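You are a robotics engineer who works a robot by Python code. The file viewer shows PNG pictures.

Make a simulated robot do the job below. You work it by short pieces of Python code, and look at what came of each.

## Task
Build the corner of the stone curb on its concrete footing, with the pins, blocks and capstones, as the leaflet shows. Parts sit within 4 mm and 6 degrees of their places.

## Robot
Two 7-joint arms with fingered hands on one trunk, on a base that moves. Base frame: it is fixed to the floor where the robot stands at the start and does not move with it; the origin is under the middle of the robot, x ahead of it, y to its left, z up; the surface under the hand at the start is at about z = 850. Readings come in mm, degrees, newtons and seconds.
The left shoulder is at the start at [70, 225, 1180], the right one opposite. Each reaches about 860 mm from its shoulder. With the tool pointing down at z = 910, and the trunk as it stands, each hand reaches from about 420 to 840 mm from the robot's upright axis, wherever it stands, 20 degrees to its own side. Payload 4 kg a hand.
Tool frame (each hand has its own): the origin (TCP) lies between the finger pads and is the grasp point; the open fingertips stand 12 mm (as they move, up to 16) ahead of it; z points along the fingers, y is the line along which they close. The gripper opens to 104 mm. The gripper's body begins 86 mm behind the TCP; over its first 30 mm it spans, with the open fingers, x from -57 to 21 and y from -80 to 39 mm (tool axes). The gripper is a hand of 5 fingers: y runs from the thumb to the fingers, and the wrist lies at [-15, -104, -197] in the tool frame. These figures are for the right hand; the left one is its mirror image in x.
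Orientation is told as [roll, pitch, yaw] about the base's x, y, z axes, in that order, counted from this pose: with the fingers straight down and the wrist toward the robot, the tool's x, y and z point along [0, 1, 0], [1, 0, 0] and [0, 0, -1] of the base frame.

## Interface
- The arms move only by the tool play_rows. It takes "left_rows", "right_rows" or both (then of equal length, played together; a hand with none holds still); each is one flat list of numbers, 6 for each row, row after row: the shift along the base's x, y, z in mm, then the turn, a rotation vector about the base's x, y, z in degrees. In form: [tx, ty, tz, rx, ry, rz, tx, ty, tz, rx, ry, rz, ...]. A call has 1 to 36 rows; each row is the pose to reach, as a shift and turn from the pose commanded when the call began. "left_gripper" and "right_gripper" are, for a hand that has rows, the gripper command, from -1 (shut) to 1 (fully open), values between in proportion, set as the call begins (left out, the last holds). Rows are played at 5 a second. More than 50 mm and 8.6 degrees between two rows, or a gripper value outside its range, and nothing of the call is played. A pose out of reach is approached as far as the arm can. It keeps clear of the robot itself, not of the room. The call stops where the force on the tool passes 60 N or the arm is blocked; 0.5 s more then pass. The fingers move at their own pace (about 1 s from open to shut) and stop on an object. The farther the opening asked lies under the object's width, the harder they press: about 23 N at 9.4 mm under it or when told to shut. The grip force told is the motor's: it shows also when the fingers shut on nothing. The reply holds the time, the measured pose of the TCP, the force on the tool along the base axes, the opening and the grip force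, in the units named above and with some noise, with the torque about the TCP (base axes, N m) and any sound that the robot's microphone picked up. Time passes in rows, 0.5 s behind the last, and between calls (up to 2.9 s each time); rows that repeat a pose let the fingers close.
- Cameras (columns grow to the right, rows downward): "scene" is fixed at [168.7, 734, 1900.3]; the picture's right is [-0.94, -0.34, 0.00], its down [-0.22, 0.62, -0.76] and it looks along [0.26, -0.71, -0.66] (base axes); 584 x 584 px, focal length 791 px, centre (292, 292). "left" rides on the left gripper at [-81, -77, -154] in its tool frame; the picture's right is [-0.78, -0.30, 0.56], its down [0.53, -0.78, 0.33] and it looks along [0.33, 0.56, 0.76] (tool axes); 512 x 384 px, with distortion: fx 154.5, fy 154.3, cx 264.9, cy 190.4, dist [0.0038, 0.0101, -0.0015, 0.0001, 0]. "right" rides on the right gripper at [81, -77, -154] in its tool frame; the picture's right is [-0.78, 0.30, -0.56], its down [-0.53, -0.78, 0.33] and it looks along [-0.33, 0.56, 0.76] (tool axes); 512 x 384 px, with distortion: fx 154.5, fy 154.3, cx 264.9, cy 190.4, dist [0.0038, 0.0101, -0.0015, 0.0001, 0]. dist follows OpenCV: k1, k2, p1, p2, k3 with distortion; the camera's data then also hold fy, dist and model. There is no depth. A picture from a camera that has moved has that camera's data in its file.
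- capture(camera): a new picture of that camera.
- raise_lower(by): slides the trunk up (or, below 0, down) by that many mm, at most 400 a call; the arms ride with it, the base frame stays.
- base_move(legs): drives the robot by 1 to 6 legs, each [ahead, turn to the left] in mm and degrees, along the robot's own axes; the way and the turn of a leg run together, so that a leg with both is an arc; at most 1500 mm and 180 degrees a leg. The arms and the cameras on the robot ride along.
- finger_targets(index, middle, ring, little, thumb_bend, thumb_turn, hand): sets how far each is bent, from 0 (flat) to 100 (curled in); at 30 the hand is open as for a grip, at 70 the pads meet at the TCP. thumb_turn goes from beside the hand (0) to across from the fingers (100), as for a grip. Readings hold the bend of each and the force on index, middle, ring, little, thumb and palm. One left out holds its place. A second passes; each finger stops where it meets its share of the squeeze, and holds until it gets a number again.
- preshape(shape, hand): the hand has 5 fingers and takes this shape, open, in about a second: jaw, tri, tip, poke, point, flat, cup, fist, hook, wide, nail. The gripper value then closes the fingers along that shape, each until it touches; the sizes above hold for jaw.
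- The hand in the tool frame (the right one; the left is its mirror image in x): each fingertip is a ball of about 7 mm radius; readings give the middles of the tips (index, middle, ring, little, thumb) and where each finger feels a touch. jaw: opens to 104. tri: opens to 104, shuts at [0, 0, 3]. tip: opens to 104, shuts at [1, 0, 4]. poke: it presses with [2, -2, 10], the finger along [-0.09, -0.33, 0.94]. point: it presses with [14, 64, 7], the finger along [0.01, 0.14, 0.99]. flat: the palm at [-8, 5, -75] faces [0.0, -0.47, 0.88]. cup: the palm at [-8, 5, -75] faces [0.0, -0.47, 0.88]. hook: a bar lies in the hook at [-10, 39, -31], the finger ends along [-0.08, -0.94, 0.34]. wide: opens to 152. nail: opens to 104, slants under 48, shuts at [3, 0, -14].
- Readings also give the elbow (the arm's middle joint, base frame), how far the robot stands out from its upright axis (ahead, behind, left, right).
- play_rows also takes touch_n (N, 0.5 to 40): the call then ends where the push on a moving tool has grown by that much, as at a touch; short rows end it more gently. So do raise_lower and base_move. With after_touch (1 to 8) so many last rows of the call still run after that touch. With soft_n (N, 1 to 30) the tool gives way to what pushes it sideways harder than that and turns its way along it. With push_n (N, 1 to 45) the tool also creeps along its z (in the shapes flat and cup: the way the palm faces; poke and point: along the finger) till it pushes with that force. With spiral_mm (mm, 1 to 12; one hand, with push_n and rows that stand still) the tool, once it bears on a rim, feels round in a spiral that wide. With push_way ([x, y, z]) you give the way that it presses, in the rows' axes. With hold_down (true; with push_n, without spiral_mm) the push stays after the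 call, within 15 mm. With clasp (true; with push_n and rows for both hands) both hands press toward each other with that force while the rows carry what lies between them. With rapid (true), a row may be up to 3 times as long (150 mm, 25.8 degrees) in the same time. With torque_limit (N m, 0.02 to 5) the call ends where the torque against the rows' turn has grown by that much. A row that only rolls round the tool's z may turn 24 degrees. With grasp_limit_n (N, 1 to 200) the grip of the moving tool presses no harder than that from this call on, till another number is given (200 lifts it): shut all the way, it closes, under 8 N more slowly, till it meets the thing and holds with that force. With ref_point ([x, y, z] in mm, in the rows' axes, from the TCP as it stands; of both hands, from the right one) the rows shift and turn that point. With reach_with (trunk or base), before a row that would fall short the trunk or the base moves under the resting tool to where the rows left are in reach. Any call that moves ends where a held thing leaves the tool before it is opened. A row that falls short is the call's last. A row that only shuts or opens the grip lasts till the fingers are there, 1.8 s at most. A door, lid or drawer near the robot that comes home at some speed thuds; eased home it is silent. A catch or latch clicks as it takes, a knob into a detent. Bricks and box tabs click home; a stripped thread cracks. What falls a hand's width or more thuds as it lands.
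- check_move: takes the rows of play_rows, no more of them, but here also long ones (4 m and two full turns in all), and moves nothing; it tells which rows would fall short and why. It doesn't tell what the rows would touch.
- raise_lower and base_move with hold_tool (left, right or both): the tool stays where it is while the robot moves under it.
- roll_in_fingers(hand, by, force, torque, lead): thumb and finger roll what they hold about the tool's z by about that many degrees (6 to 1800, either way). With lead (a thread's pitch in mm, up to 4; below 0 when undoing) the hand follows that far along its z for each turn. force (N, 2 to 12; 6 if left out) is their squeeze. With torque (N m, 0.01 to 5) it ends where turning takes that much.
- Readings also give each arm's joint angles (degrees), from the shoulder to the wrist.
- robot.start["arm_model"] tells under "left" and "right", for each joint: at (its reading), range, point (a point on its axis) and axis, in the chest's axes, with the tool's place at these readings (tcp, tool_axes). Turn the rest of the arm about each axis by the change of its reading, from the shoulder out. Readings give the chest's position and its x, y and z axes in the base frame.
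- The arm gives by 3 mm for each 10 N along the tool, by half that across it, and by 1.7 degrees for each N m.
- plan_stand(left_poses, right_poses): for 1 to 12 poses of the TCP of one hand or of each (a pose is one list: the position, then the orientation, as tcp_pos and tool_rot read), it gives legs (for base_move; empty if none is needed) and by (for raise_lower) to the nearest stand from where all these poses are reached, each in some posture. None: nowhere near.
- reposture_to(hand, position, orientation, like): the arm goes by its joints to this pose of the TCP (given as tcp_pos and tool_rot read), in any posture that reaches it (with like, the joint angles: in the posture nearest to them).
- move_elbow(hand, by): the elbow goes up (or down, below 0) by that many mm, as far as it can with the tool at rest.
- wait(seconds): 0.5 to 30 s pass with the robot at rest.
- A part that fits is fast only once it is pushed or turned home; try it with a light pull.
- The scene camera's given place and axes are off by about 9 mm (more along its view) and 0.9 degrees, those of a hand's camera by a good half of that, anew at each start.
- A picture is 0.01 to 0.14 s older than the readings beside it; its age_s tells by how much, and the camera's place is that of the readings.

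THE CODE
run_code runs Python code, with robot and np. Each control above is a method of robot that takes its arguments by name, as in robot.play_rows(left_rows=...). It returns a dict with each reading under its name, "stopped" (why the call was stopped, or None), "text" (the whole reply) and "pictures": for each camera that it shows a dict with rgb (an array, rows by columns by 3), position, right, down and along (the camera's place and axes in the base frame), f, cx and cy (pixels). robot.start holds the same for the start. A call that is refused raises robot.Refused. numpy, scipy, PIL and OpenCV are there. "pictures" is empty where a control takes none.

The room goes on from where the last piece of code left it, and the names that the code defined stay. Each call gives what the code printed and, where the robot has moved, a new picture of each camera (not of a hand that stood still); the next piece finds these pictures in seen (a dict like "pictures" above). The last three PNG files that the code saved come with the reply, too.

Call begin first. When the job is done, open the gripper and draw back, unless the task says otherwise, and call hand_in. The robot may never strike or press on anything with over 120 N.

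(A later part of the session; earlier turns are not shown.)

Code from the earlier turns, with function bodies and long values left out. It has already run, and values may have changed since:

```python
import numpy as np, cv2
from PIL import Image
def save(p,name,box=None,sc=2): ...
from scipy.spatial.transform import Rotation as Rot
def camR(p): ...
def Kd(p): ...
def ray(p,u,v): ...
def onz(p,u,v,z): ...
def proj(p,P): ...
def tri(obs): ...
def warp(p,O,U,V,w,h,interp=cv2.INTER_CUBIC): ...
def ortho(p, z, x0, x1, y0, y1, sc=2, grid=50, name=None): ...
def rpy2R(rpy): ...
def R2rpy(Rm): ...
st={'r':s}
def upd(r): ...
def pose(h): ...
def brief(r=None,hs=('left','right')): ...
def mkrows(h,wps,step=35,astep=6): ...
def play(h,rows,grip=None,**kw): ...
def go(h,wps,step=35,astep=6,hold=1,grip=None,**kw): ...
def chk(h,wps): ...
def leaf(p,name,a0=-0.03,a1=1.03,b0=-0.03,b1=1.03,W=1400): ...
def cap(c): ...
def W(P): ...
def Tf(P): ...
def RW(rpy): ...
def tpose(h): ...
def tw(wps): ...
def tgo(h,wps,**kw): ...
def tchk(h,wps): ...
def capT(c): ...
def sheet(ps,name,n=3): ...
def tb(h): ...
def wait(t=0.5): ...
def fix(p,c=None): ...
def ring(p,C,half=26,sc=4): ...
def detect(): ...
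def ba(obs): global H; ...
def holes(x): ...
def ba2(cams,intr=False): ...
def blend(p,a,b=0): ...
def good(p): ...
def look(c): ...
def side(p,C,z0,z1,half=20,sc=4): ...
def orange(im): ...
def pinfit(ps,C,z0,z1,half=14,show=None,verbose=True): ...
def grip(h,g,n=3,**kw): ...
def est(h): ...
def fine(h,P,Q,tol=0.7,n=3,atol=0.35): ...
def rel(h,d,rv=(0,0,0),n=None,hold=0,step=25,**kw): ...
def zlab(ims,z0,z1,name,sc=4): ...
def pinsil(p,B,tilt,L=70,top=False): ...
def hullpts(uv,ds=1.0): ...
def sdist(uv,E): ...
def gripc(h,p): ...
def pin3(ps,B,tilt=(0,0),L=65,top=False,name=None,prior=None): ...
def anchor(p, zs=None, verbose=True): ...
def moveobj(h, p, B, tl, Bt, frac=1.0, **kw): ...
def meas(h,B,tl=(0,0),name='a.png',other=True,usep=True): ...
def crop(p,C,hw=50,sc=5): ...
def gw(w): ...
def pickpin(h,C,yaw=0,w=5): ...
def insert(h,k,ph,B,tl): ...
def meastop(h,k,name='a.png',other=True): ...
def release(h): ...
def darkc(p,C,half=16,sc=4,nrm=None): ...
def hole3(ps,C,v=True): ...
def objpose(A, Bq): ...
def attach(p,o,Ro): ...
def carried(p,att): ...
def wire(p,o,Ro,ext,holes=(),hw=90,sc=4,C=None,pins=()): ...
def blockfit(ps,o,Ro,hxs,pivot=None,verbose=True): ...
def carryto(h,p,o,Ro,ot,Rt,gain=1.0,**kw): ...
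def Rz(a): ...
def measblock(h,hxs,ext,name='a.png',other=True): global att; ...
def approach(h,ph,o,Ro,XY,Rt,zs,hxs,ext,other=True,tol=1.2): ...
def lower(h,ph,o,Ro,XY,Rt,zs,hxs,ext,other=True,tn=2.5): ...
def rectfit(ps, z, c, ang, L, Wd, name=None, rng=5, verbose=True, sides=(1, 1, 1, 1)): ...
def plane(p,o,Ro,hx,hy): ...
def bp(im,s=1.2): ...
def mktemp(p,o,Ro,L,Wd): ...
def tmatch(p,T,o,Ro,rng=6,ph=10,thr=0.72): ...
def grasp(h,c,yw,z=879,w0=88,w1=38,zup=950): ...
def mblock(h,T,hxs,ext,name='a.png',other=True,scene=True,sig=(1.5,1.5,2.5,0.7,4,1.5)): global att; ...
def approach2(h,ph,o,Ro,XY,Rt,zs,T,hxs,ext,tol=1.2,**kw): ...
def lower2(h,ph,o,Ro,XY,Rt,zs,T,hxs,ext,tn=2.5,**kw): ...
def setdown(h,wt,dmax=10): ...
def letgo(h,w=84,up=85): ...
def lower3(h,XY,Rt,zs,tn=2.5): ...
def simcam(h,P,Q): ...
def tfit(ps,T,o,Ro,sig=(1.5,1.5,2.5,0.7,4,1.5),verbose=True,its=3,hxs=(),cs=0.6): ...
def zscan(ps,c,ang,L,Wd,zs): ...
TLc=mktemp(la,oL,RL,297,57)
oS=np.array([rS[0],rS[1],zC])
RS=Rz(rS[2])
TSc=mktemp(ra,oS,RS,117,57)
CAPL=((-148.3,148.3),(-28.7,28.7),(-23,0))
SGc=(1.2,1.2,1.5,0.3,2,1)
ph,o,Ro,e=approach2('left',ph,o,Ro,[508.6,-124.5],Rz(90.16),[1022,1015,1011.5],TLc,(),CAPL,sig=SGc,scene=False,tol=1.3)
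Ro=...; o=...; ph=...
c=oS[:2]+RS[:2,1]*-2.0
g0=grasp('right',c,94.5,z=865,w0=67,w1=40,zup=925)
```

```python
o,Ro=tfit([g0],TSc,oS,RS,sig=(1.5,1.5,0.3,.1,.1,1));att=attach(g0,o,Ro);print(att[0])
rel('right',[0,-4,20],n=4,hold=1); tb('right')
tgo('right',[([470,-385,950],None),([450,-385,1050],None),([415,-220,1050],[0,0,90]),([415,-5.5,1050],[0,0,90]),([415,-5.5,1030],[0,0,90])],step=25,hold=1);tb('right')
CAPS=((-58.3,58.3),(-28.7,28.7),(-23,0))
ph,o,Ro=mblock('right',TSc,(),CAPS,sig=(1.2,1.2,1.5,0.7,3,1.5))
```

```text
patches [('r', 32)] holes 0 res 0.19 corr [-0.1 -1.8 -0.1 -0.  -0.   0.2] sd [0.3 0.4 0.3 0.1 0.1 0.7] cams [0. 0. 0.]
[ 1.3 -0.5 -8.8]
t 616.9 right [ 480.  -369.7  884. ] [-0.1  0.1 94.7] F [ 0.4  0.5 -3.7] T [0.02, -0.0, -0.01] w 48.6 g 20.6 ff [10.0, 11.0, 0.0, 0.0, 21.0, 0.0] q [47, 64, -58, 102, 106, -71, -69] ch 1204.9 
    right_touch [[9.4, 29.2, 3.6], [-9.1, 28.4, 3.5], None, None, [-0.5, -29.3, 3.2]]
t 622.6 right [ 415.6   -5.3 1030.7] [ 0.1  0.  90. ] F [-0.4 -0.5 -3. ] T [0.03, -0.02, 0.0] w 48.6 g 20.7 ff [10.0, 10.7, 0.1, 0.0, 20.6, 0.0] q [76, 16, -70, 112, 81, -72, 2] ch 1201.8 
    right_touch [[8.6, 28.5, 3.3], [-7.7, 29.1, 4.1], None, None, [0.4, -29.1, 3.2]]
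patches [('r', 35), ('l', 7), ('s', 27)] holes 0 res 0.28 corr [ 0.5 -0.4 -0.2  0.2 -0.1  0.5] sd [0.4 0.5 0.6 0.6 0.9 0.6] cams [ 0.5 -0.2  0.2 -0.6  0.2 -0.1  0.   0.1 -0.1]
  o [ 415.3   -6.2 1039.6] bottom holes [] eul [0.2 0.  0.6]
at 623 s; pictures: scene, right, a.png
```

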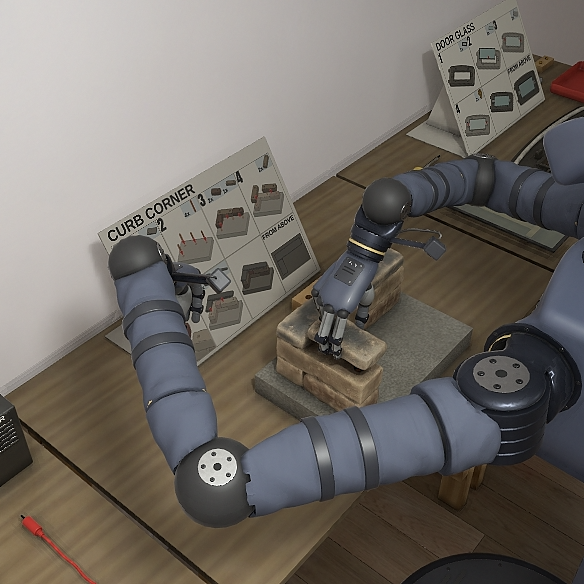

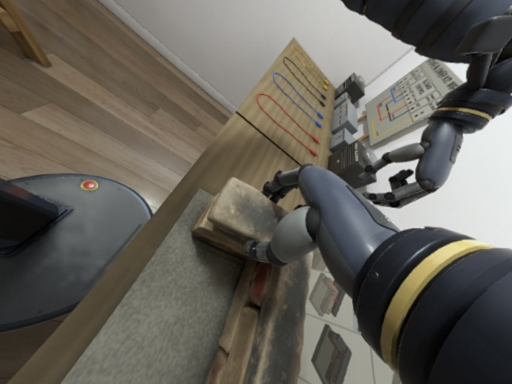

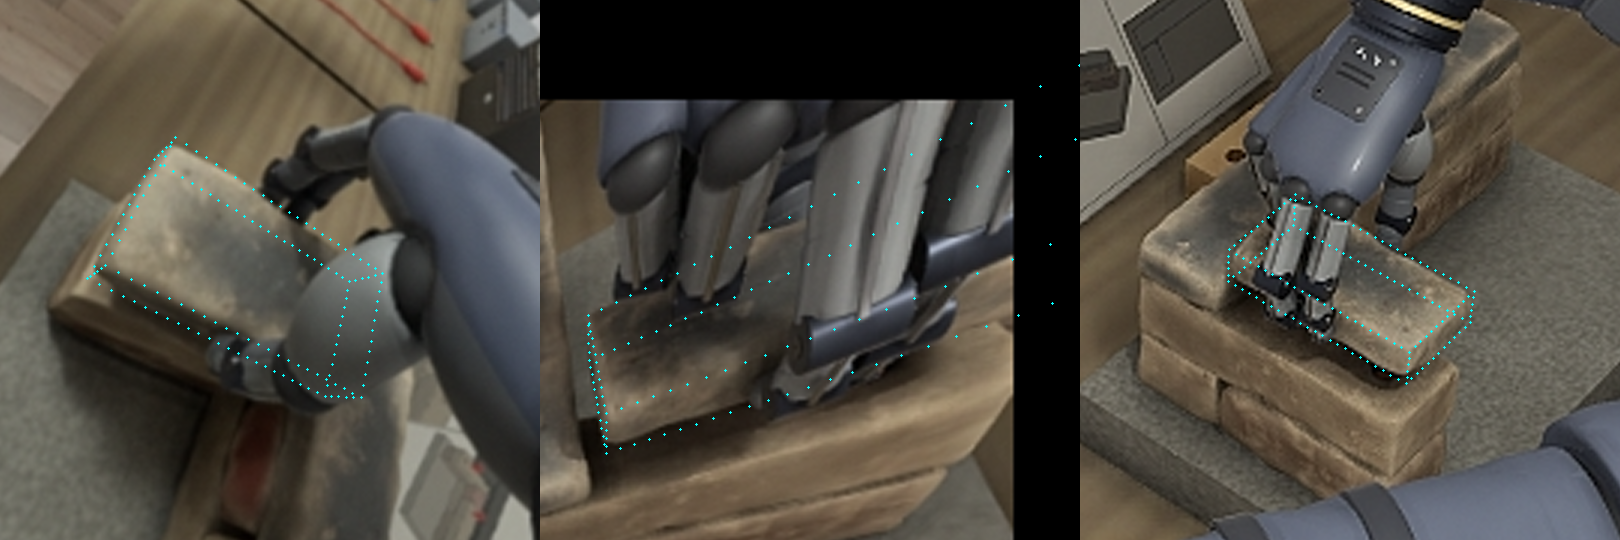

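```python
ok=lower3('right',[416.0,-4.7],Rz(0.16),[1033,1021],tn=2.0)
if ok:
    ph,o,Ro=mblock('right',TSc,(),CAPS,sig=SGc)
    ph,o,Ro,e=approach2('right',ph,o,Ro,[418.0,-4.6],Rz(0.16),[1015,1012],TSc,(),CAPS,sig=SGc,tol=1.3)
    if e<2:
        rel('right',[0,0,-7],n=6,touch_n=2.5,hold=1);wait();tb('right')
        for i in range(3):
            if st['r']['right_mean force'][2]>-0.8: break
            rel('right',[0,0,-1.2],n=1,hold=3);tb('right')
        ph,o,Ro=mblock('right',TSc,(),CAPS,sig=SGc)
        if o[2]<1010.5:
            letgo('right',w=80,up=55)
```

```text
t 623.3 right [ 415.1   -4.8 1025.6] [ 0.1  0.  89.5] F [ 0.1 -0.4 -3.3] T [0.01, -0.01, -0.02] w 48.6 g 21.0 ff [9.9, 10.7, 0.1, 0.0, 20.6, 0.1] q [75, 16, -71, 112, 80, -72, 3] ch 1201.8 
    right_touch [[7.6, 29.4, 3.8], [-7.8, 29.2, 3.8], None, None, [0.1, -28.9, 2.4]]
t 624.6 right [ 418.6   -4.4 1010.6] [ 0.   0.3 89.5] F [-0.6 -0.4 -3.8] T [0.0, -0.01, 0.0] w 48.9 g 21.6 ff [10.2, 9.5, 0.0, 0.0, 19.7, 0.1] q [74, 16, -72, 112, 78, -71, 2] ch 1202.6 
    right_touch [[8.9, 28.8, 4.1], [-8.5, 29.5, 4.3], None, None, [0.3, -29.1, 3.4]]
at [ 416.9   -4.3 1019.2]
patches [('r', 35), ('l', 7), ('s', 26)] holes 0 res 0.28 corr [-0.5  0.5 -0.4  0.  -0.7 -1.4] sd [0.4 0.5 0.6 0.3 0.9 0.5] cams [ 0.  -0.3 -0.1 -0.4  0.3 -0.2  0.5 -0.1  0.4]
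  o [ 416.5   -3.7 1018.8] bottom holes [] eul [-0.  -0.7 -1.4]
patches [('r', 36), ('l', 8), ('s', 24)] holes 0 res 0.26 corr [ 0.1  0.1 -0.2  0.  -0.2 -0.2] sd [0.4 0.5 0.6 0.3 0.8 0.5] cams [-0.1 -0.3 -0.1 -0.5  0.2 -0.1  0.6  0.   0.3]
  o [ 416.9   -4.  1015.2] bottom holes [] eul [ 0.1 -0.1 -0.1]
patches [('r', 34), ('l', 6), ('s', 26)] holes 0 res 0.24 corr [-0.1 -0.4  0.3 -0.  -0.4  0.8] sd [0.4 0.5 0.6 0.3 0.9 0.5] cams [-0.3 -0.2 -0.1 -0.3  0.1 -0.1  0.6  0.1  0.2]
  o [ 418.9   -4.6 1011. ] bottom holes [] eul [ 0.1 -0.5  1.1]
err 1.48
patches [('r', 36), ('l', 8), ('s', 26)] holes 0 res 0.27 corr [ 0.6 -0.  -0.  -0.   0.1  0.1] sd [0.4 0.5 0.6 0.3 0.8 0.5] cams [ 0.4 -0.3  0.1 -0.7  0.3 -0.1  0.1  0.   0.1]
  o [ 417.9   -5.6 1011.3] bottom holes [] eul [-0.2 -0.1  0.8]
err 1.71
patches [('r', 36), ('l', 8), ('s', 27)] holes 0 res 0.26 corr [ 0.2 -0.1 -0.2  0.  -0.2 -0. ] sd [0.4 0.5 0.6 0.3 0.8 0.5] cams [ 0.2 -0.2  0.  -0.5  0.2 -0.1  0.3  0.   0.2]
  o [ 418.    -4.5 1012. ] bottom holes [] eul [-0.2 -0.1  0.2]
err 0.12
STOPPED stopped in row 5 (right hand): the force on the tool changed by as much as was asked; the commanded pose now lies on the row's line, as far along as the tool got
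t 629.1 right [417.1  -3.6 999.2] [ 1.2  0.5 90.5] F ('m', [-0.3, 0.2, -2.3]) T [0.07, -0.04, 0.01] w 48.6 g 20.6 ff [9.9, 9.9, 0.1, 0.1, 19.8, 0.0] q [72, 16, -73, 111, 79, -70, 0] ch 1202.6 
    right_touch [[8.6, 28.8, 3.3], [-9.1, 28.8, 3.2], None, None, [0.4, -29.0, 3.2]]
t 630.0 right [417.1  -3.6 998.6] [ 1.2  0.4 90.5] F ('m', [-0.5, -0.1, -0.7]) T [0.05, -0.03, 0.01] w 48.3 g 21.1 ff [10.1, 10.7, 0.1, 0.0, 21.2, 0.1] q [72, 16, -73, 111, 79, -70, 0] ch 1202.6 
    right_touch [[8.8, 28.8, 3.9], [-8.8, 29.4, 3.7], None, None, [-0.3, -29.4, 2.9]]
patches [('r', 36), ('l', 7), ('s', 25)] holes 0 res 0.24 corr [-0.3 -0.1  0.3  0.  -0.   0.2] sd [0.4 0.5 0.6 0.3 0.9 0.5] cams [ 0.4 -0.3  0.1 -0.5  0.2 -0.1  0.2  0.1  0. ]
  o [ 416.6   -4.4 1007.7] bottom holes [] eul [-0.1 -0.3  0.6]
t 635.3 right [ 417.8   -2.6 1054.5] [ 1.1  0.5 90.3] F [ 0.1 -0.2  0.3] T [0.04, -0.01, 0.0] w 80.1 g 0.0 ff [0.1, 0.0, 0.1, 0.0, 0.0, 0.0] q [78, 14, -68, 110, 85, -75, 2] ch 1202.6
at 635 s; pictures: scene, right, a.png
```

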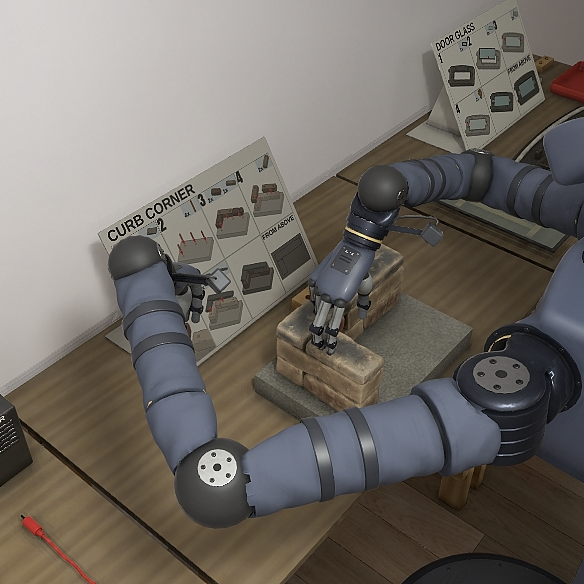

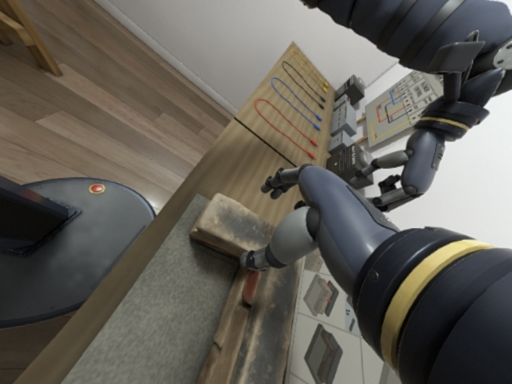

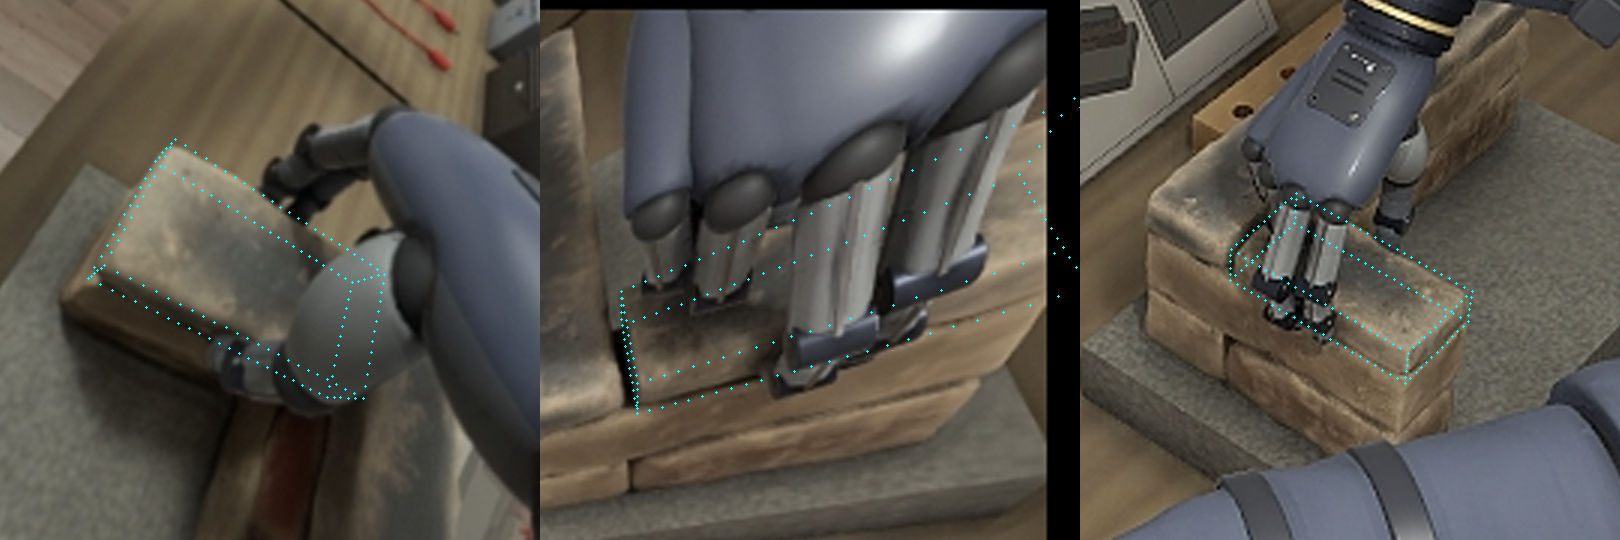

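```python
tgo('right',[([430,-60,1100],[0,0,70]),([520,-200,1100],[0,0,25])],hold=1)
tgo('left',[([560,170,1100],[0,0,-35])],hold=1)
upd(robot.base_move(legs=[[-70,0]]));print(st['r']['stopped'])
tgo('left',[([510,110,1090],[0,0,-15])],hold=2);tgo('right',[([490,-170,1100],[0,0,15])],hold=2)
pl=look('left');pr=look('right');psn=look('scene')
o,Ro=tfit([pl,pr,psn],TSc,[418.4,-4.6,1007.7],Rz(0.16),sig=(3,3,1,.3,.3,3));print('short cap',o,Rot.from_matrix(Ro).as_euler('xyz',degrees=True))
o,Ro=tfit([pl,pr,psn],TLc,[508.6,-124.4,1007.7],Rz(90.16),sig=(3,3,1,.3,.3,3));print('long cap',o,Rot.from_matrix(Ro).as_euler('xyz',degrees=True))
ims=[ortho(p,1008,340,560,-290,50,sc=2,grid=20) for p in(pl,pr)];Image.fromarray(np.hstack(ims)).save('a.png')
ortho(psn,895,300,600,-330,90,sc=2.5,grid=50,name='b.png');
```

```text
None
patches [('l', 60), ('r', 60), ('s', 63)] holes 0 res 0.2 corr [-2.8 -0.3 -0.1 -0.   0.   0.1] sd [0.4 0.4 0.5 0.3 0.2 0.2] cams [ 0.3  0.1 -0.   0.4  0.   0.3 -0.6 -0.1 -0.2]
short cap [ 415.6   -4.9 1007.6] [-0.   0.   0.3]
patches [('l', 122), ('r', 143), ('s', 133)] holes 0 res 0.15 corr [-0.1 -0.4  0.2  0.   0.1 -0.2] sd [0.4 0.4 0.4 0.1 0.2 0.1] cams [ 0.2  0.4 -0.7  0.4 -0.2  0.8 -0.6 -0.2 -0.2]
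long cap [ 508.5 -124.8 1007.9] [ 0.1 -0.  90. ]
at 644 s; pictures: scene, right, left, a.png, b.png
```

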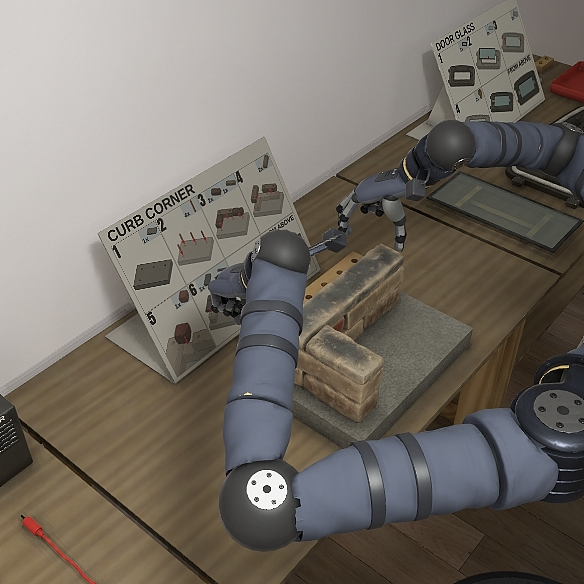

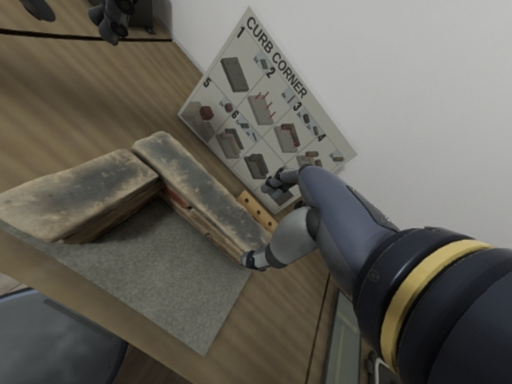

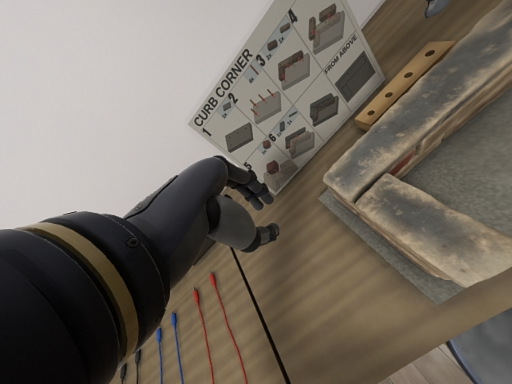

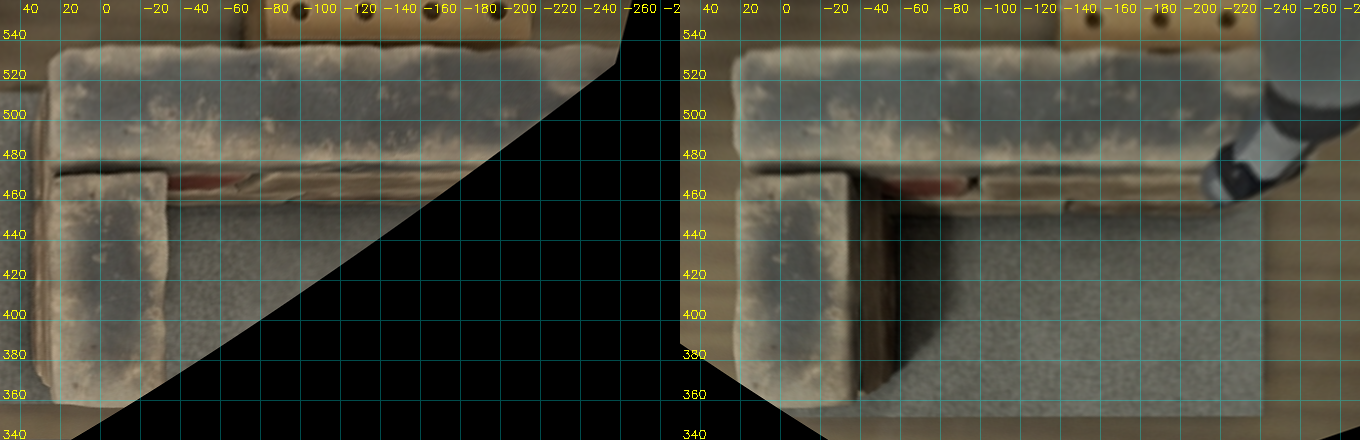

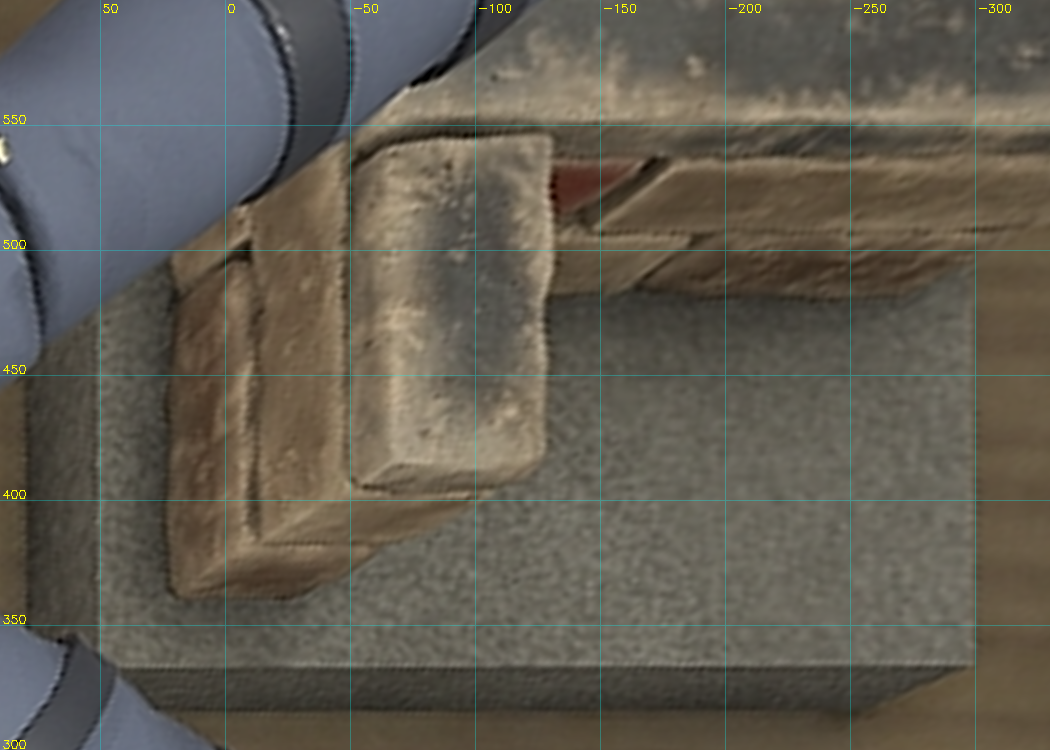

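```python
oS2=np.array([415.6,-4.9,1007.7]);RS2=Rz(0.3)
tgo('right',[([500,-225,1080],[0,0,30])],hold=1)
tgo('left',[([450,60,1080],[0,0,-89.7]),([415.6,-4.9,1060],[0,0,-89.7])],grip=gw(80));tb('left')
g0=grasp('left',oS2[:2],-89.7,z=1000,w0=80,w1=41,zup=1050)
if g0 is not None:
    o,Ro=tfit([g0,look('right'),look('scene')],TSc,oS2,RS2,sig=(1.5,1.5,0.3,.1,.1,1));att=attach(g0,o,Ro);print(o,att[0])
    rel('left',[0,0,6],n=3,hold=1);tb('left')
    ph,o,Ro=mblock('left',TSc,(),CAPS,sig=SGc)
    ph,o,Ro,e=approach2('left',ph,o,Ro,[418.3,-4.6],Rz(0.16),[1011,1009.7],TSc,(),CAPS,sig=SGc,tol=1.0)
```

```text
t 648.9 left [ 416.1   -4.4 1060.7] [  0.2  -0.1 -89.2] F [-0.2  0.2  0. ] T [0.05, 0.03, 0.01] w 79.8 g 0.2 ff [0.1, 0.1, 0.1, 0.0, 0.0, 0.0] q [81, 49, -68, 112, 107, -73, -27] ch 1199.8 
t 652.3 left [ 417.9   -2.9 1000. ] [  0.1  -0.1 -89.8] F [-0.1  0.5  0. ] T [0.01, 0.03, 0.01] w 79.8 g 0.0 ff [0.0, 0.1, 0.1, 0.1, 0.1, 0.0] q [75, 50, -72, 113, 102, -67, -31] ch 1198.9 
fine left 1 err [0.7, 0.2, -0.6] [0.1, 0.1, 0.1]
t 655.0 left [ 415.8   -4.8 1000.3] [  0.1  -0.1 -89.8] F ('m', [-0.1, -0.1, 0.1]) T [-0.02, -0.01, -0.01] w 48.6 g 18.5 ff [9.0, 9.9, 0.1, 0.0, 18.7, 0.0] q [75, 50, -72, 113, 102, -67, -31] ch 1198.9 
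    left_touch [[-8.3, 27.9, 3.5], [8.4, 27.6, 4.1], None, None, [-0.9, -30.4, 3.0]]
patches [('l', 36), ('r', 11), ('s', 33)] holes 0 res 0.22 corr [0.7 0.9 0.  0.  0.  0.2] sd [0.4 0.5 0.3 0.1 0.1 0.5] cams [-0.1 -0.3  0.  -0.2 -0.1 -0.   0.1  0.2 -0.1]
[ 416.3   -4.  1007.7] [ 1.4 -1.1 -7.1]
t 656.0 left [ 415.    -6.9 1005.3] [  0.1  -0.1 -89.8] F [-0.4  0.2 -3.9] T [-0.01, -0.03, 0.01] w 49.1 g 19.1 ff [9.0, 9.3, 0.0, 0.0, 18.3, 0.0] q [76, 50, -71, 113, 102, -68, -30] ch 1198.0 
    left_touch [[-8.7, 27.3, 3.7], [8.5, 27.5, 3.9], None, None, [0.3, -30.0, 2.7]]
patches [('l', 36), ('r', 9), ('s', 35)] holes 0 res 0.21 corr [-0.1  0.5 -0.1  0.   0.4  0.1] sd [0.4 0.5 0.6 0.3 0.6 0.5] cams [-0.2 -0.1 -0.  -0.1 -0.1 -0.   0.2  0.1  0.1]
  o [ 416.    -5.2 1012.5] bottom holes [] eul [0.  0.4 0.6]
patches [('l', 35), ('r', 13), ('s', 34)] holes 0 res 0.22 corr [-0.5 -0.2  0.3  0.   0.4 -0.2] sd [0.4 0.5 0.6 0.3 0.6 0.5] cams [-0.1 -0.3  0.1 -0.  -0.   0.1  0.2  0.4 -0.2]
  o [ 418.7   -4.  1010.7] bottom holes [] eul [0.  0.7 0. ]
patches [('l', 34), ('r', 12), ('s', 35)] holes 0 res 0.21 corr [ 0.3  0.3  0.2  0.  -0.1  0.1] sd [0.4 0.5 0.6 0.3 0.6 0.5] cams [-0.1 -0.4  0.2 -0.1 -0.   0.   0.1  0.3 -0.2]
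  o [ 417.5   -4.3 1010. ] bottom holes [] eul [-0.1  0.1 -0. ]
err 0.93
at 657 s; pictures: scene, right, left, a.png
```

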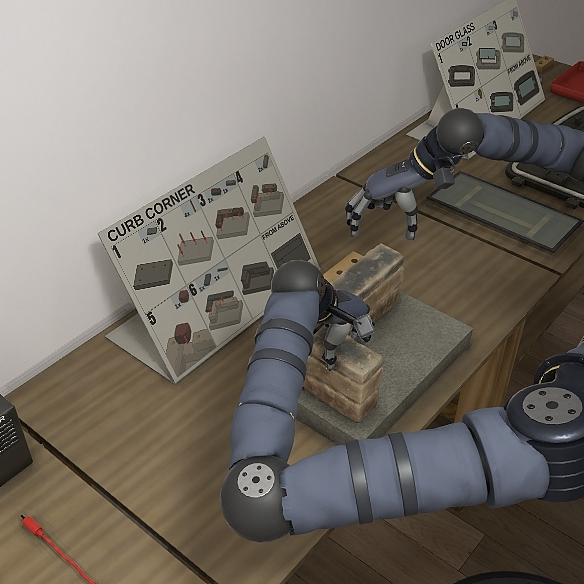

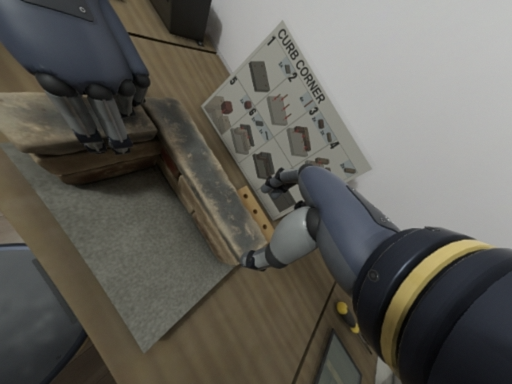

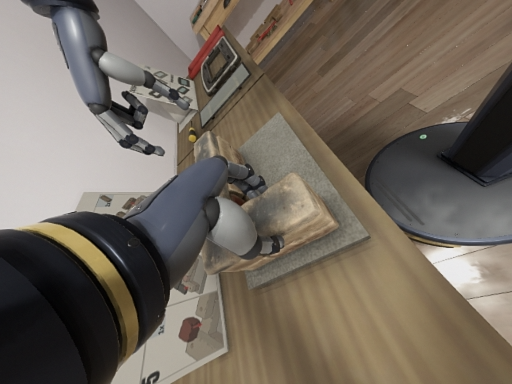

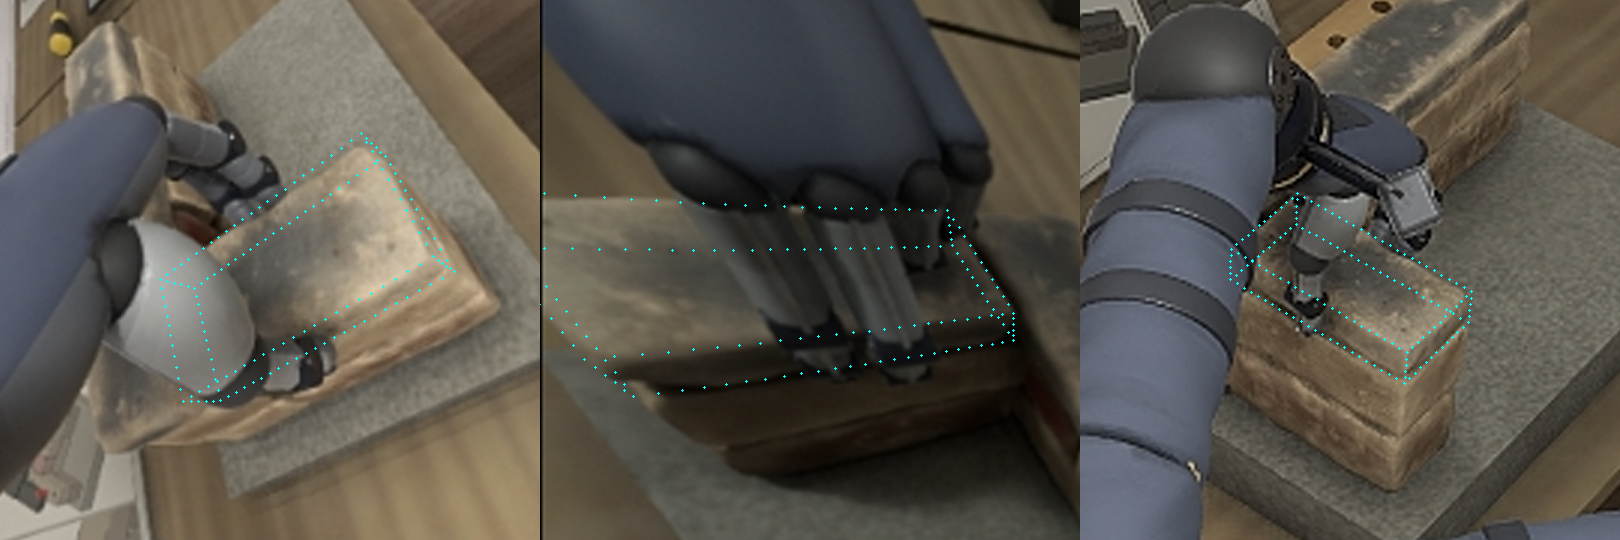

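```python
rel('left',[0.9,-0.2,-4.5],n=4,touch_n=2.5,hold=1);wait();tb('left')
for i in range(3):
    if st['r']['left_mean force'][2]>-0.8: break
    rel('left',[0,0,-1.2],n=1,hold=3);tb('left')
ph,o,Ro=mblock('left',TSc,(),CAPS,sig=SGc)
if o[2]<1009.5:
    letgo('left',w=80,up=55)
    tgo('left',[([450,60,1095],[0,0,-60]),([500,110,1090],[0,0,-15])],hold=2);tgo('right',[([490,-170,1100],[0,0,15])],hold=2)
    pl=look('left');pr=look('right');psn=look('scene')
    o,Ro=tfit([pl,pr,psn],TSc,[418.4,-4.6,1007.7],Rz(0.16),sig=(3,3,1,.3,.3,3));print('short cap',o,Rot.from_matrix(Ro).as_euler('xyz',degrees=True))
    o,Ro=tfit([pl,pr,psn],TLc,[508.6,-124.4,1007.7],Rz(90.16),sig=(3,3,1,.3,.3,3));print('long cap',o,Rot.from_matrix(Ro).as_euler('xyz',degrees=True))
    ims=[ortho(p,1008,340,560,-290,50,sc=2,grid=20) for p in(pl,pr)];Image.fromarray(np.hstack(ims)).save('a.png')
```

```text
t 659.1 left [ 417.2   -7.9 1001.2] [  0.8  -0.2 -90.3] F ('m', [-0.5, -0.4, 0.4]) T [0.01, 0.03, -0.01] w 49.1 g 19.4 ff [9.1, 10.1, 0.0, 0.0, 18.6, 0.0] q [75, 50, -71, 113, 101, -67, -31] ch 1198.1 
    left_touch [[-9.2, 28.0, 3.5], [8.9, 28.5, 4.0], None, None, [0.1, -29.7, 3.6]]
patches [('l', 35), ('r', 15), ('s', 33)] holes 0 res 0.22 corr [-0.4 -0.1 -0.5  0.   0.2  0.1] sd [0.4 0.5 0.6 0.3 0.6 0.5] cams [-0.5 -0.2 -0.1  0.2  0.1  0.2  0.3  0.2  0. ]
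  o [ 418.    -6.1 1008. ] bottom holes [] eul [-0.1  0.3  0.1]
t 664.4 left [ 414.3   -6.6 1054.9] [  0.8  -0.2 -90.3] F [-0.4 -0.  -0.8] T [-0.0, 0.01, 0.01] w 80.6 g 0.1 ff [0.0, 0.0, 0.0, 0.1, 0.1, 0.1] q [80, 49, -68, 112, 106, -73, -28] ch 1198.0 
patches [('l', 63), ('r', 63), ('s', 64)] holes 0 res 0.18 corr [-0.6 -1.6 -0.1  0.  -0.  -0.4] sd [0.4 0.4 0.5 0.3 0.2 0.2] cams [ 0.  -0.5  0.1 -0.   0.2  0.2  0.   0.4 -0.3]
short cap [ 417.8   -6.2 1007.6] [ 0.  -0.  -0.3]
patches [('l', 130), ('r', 143), ('s', 134)] holes 0 res 0.15 corr [ 0.8  0.1  0.2  0.1  0.1 -0.2] sd [0.4 0.4 0.4 0.1 0.2 0.1] cams [-0.1 -0.3 -0.2 -0.1 -0.   0.3  0.2  0.4 -0.2]
long cap [ 509.4 -124.3 1007.9] [ 0.1 -0.1 90. ]
at 669 s; pictures: scene, right, left, a.png
```

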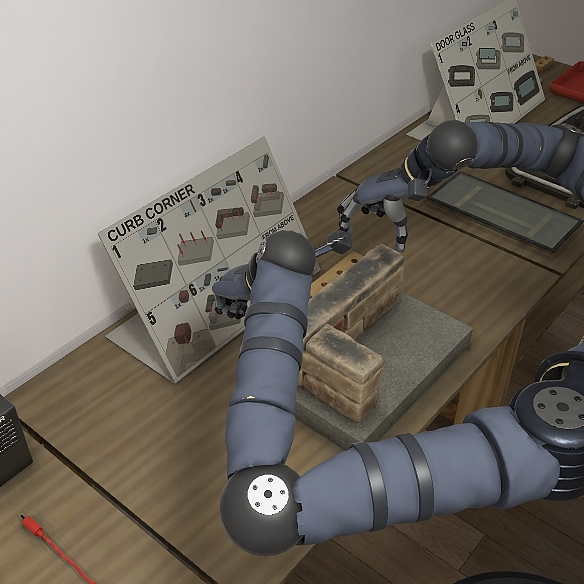

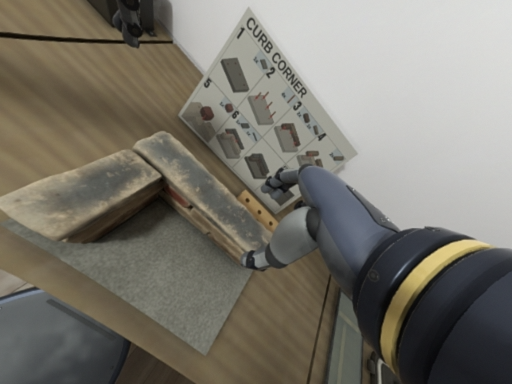

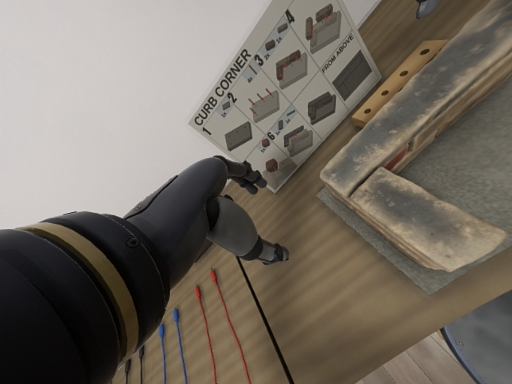

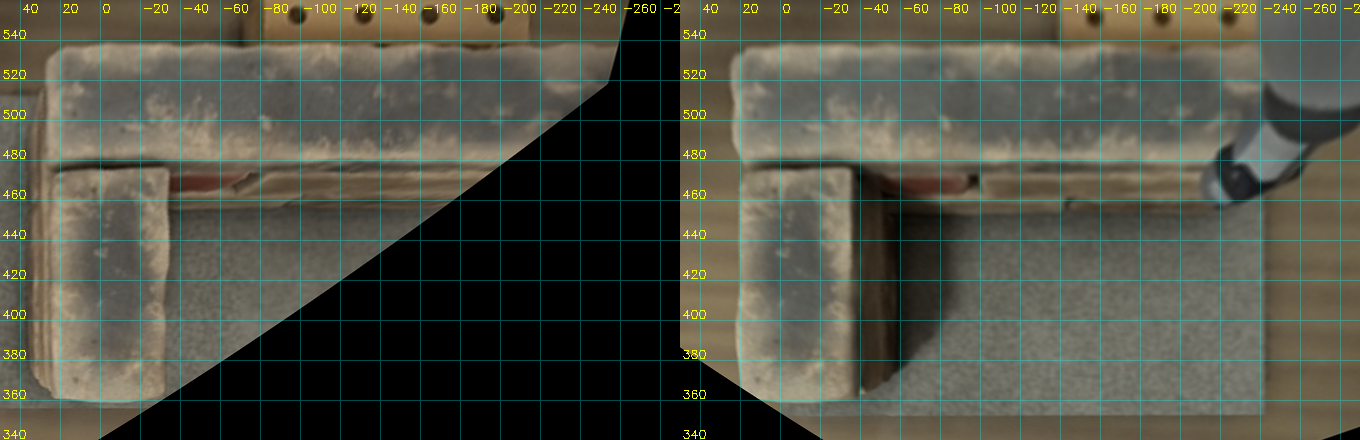

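```python
tgo('left',[([470,340,1130],[0,0,-20])],grip=1);tgo('right',[([460,-450,1130],[0,0,10])],grip=1)
upd(robot.preshape(shape='jaw',hand='left'));upd(robot.preshape(shape='jaw',hand='right'));wait(2);tb('left');tb('right')
psn=look('scene');save(psn,'a.png',(220,200,500,470),4)
for T,c,a in((TSc,[418.4,-4.6,1007.7],0.16),(TLc,[508.6,-124.4,1007.7],90.16)):
    o,Ro=tfit([look('left'),look('right'),psn],T,c,Rz(a),sig=(3,3,1,.3,.3,3),verbose=False);print(o-c,Rot.from_matrix(Ro@Rz(a).T).as_rotvec(degrees=True))
```

```text
t 678.0 left [ 470.1  339.3 1127.3] [ -0.1  -0.3 -19.8] F ('m', [0.1, -0.1, 0.0]) T [0.04, 0.0, 0.01] w 104.0 g 0.0 ff [0.0, 0.1, 0.1, 0.0, 0.1, 0.1] q [83, 85, -60, 99, 96, -75, -4] ch 1200.9 
t 678.0 right [ 459.5 -449.1 1130.6] [ 0.1  0.  10.3] F ('m', [-0.0, -0.1, -0.3]) T [-0.0, 0.01, -0.04] w 96.8 g 0.1 ff [0.0, 0.0, 0.0, 0.0, 0.1, 0.1] q [77, 75, -50, 115, 81, -83, 27] ch 1200.9 
[-0.3 -2.2  0. ] [-0.   0.  -0.6]
[0.2 0.6 0.8] [ 0.1  0.  -0.1]
at 682 s; pictures: scene, right, left, a.png
```

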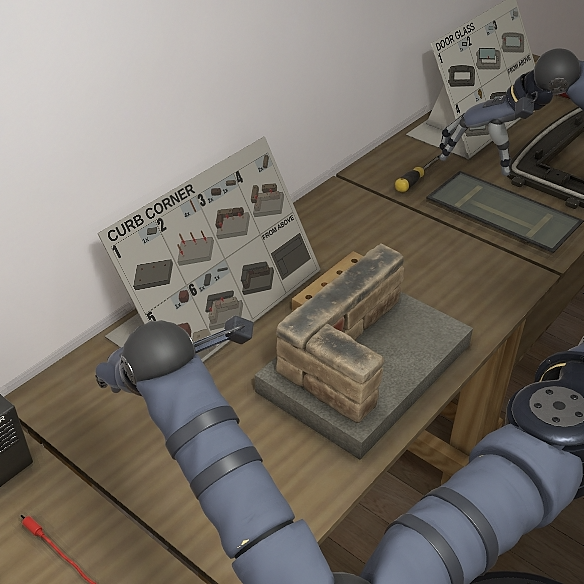

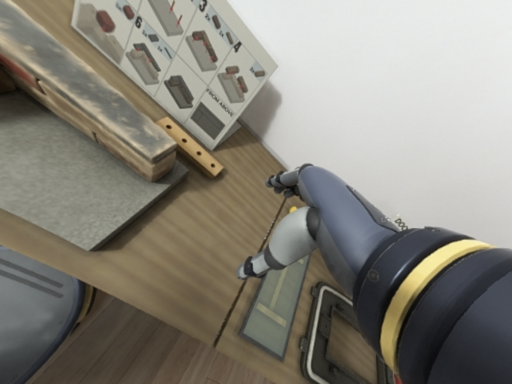

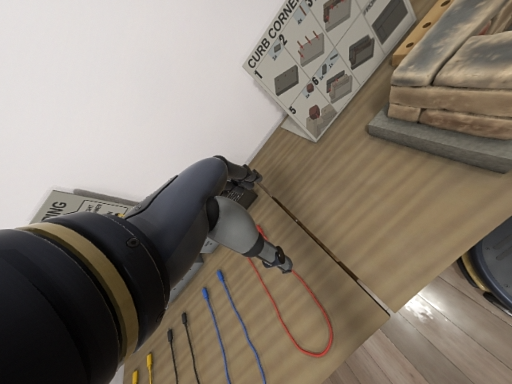

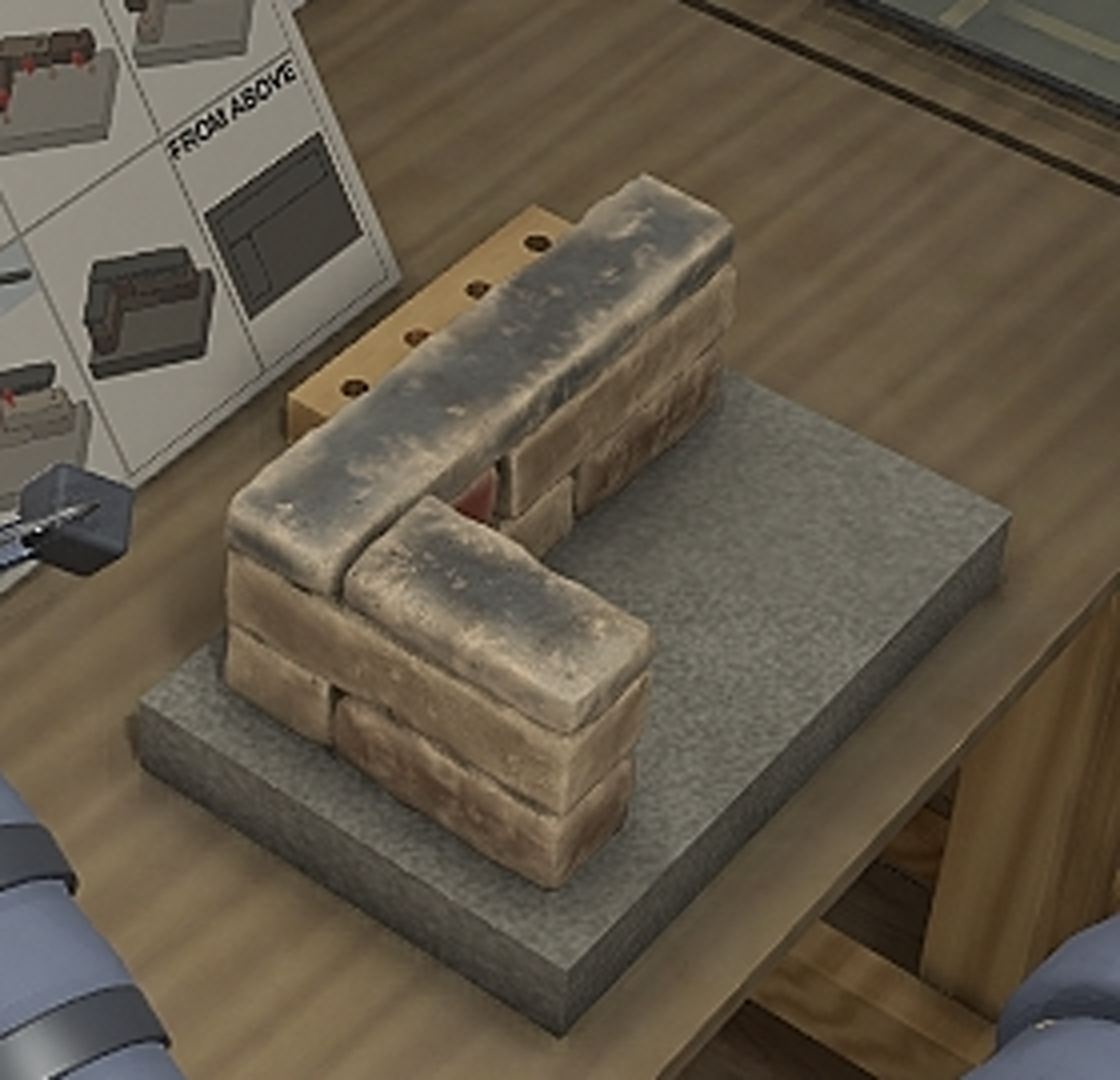

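Request:
hand_in()

```text
Handed in.
```

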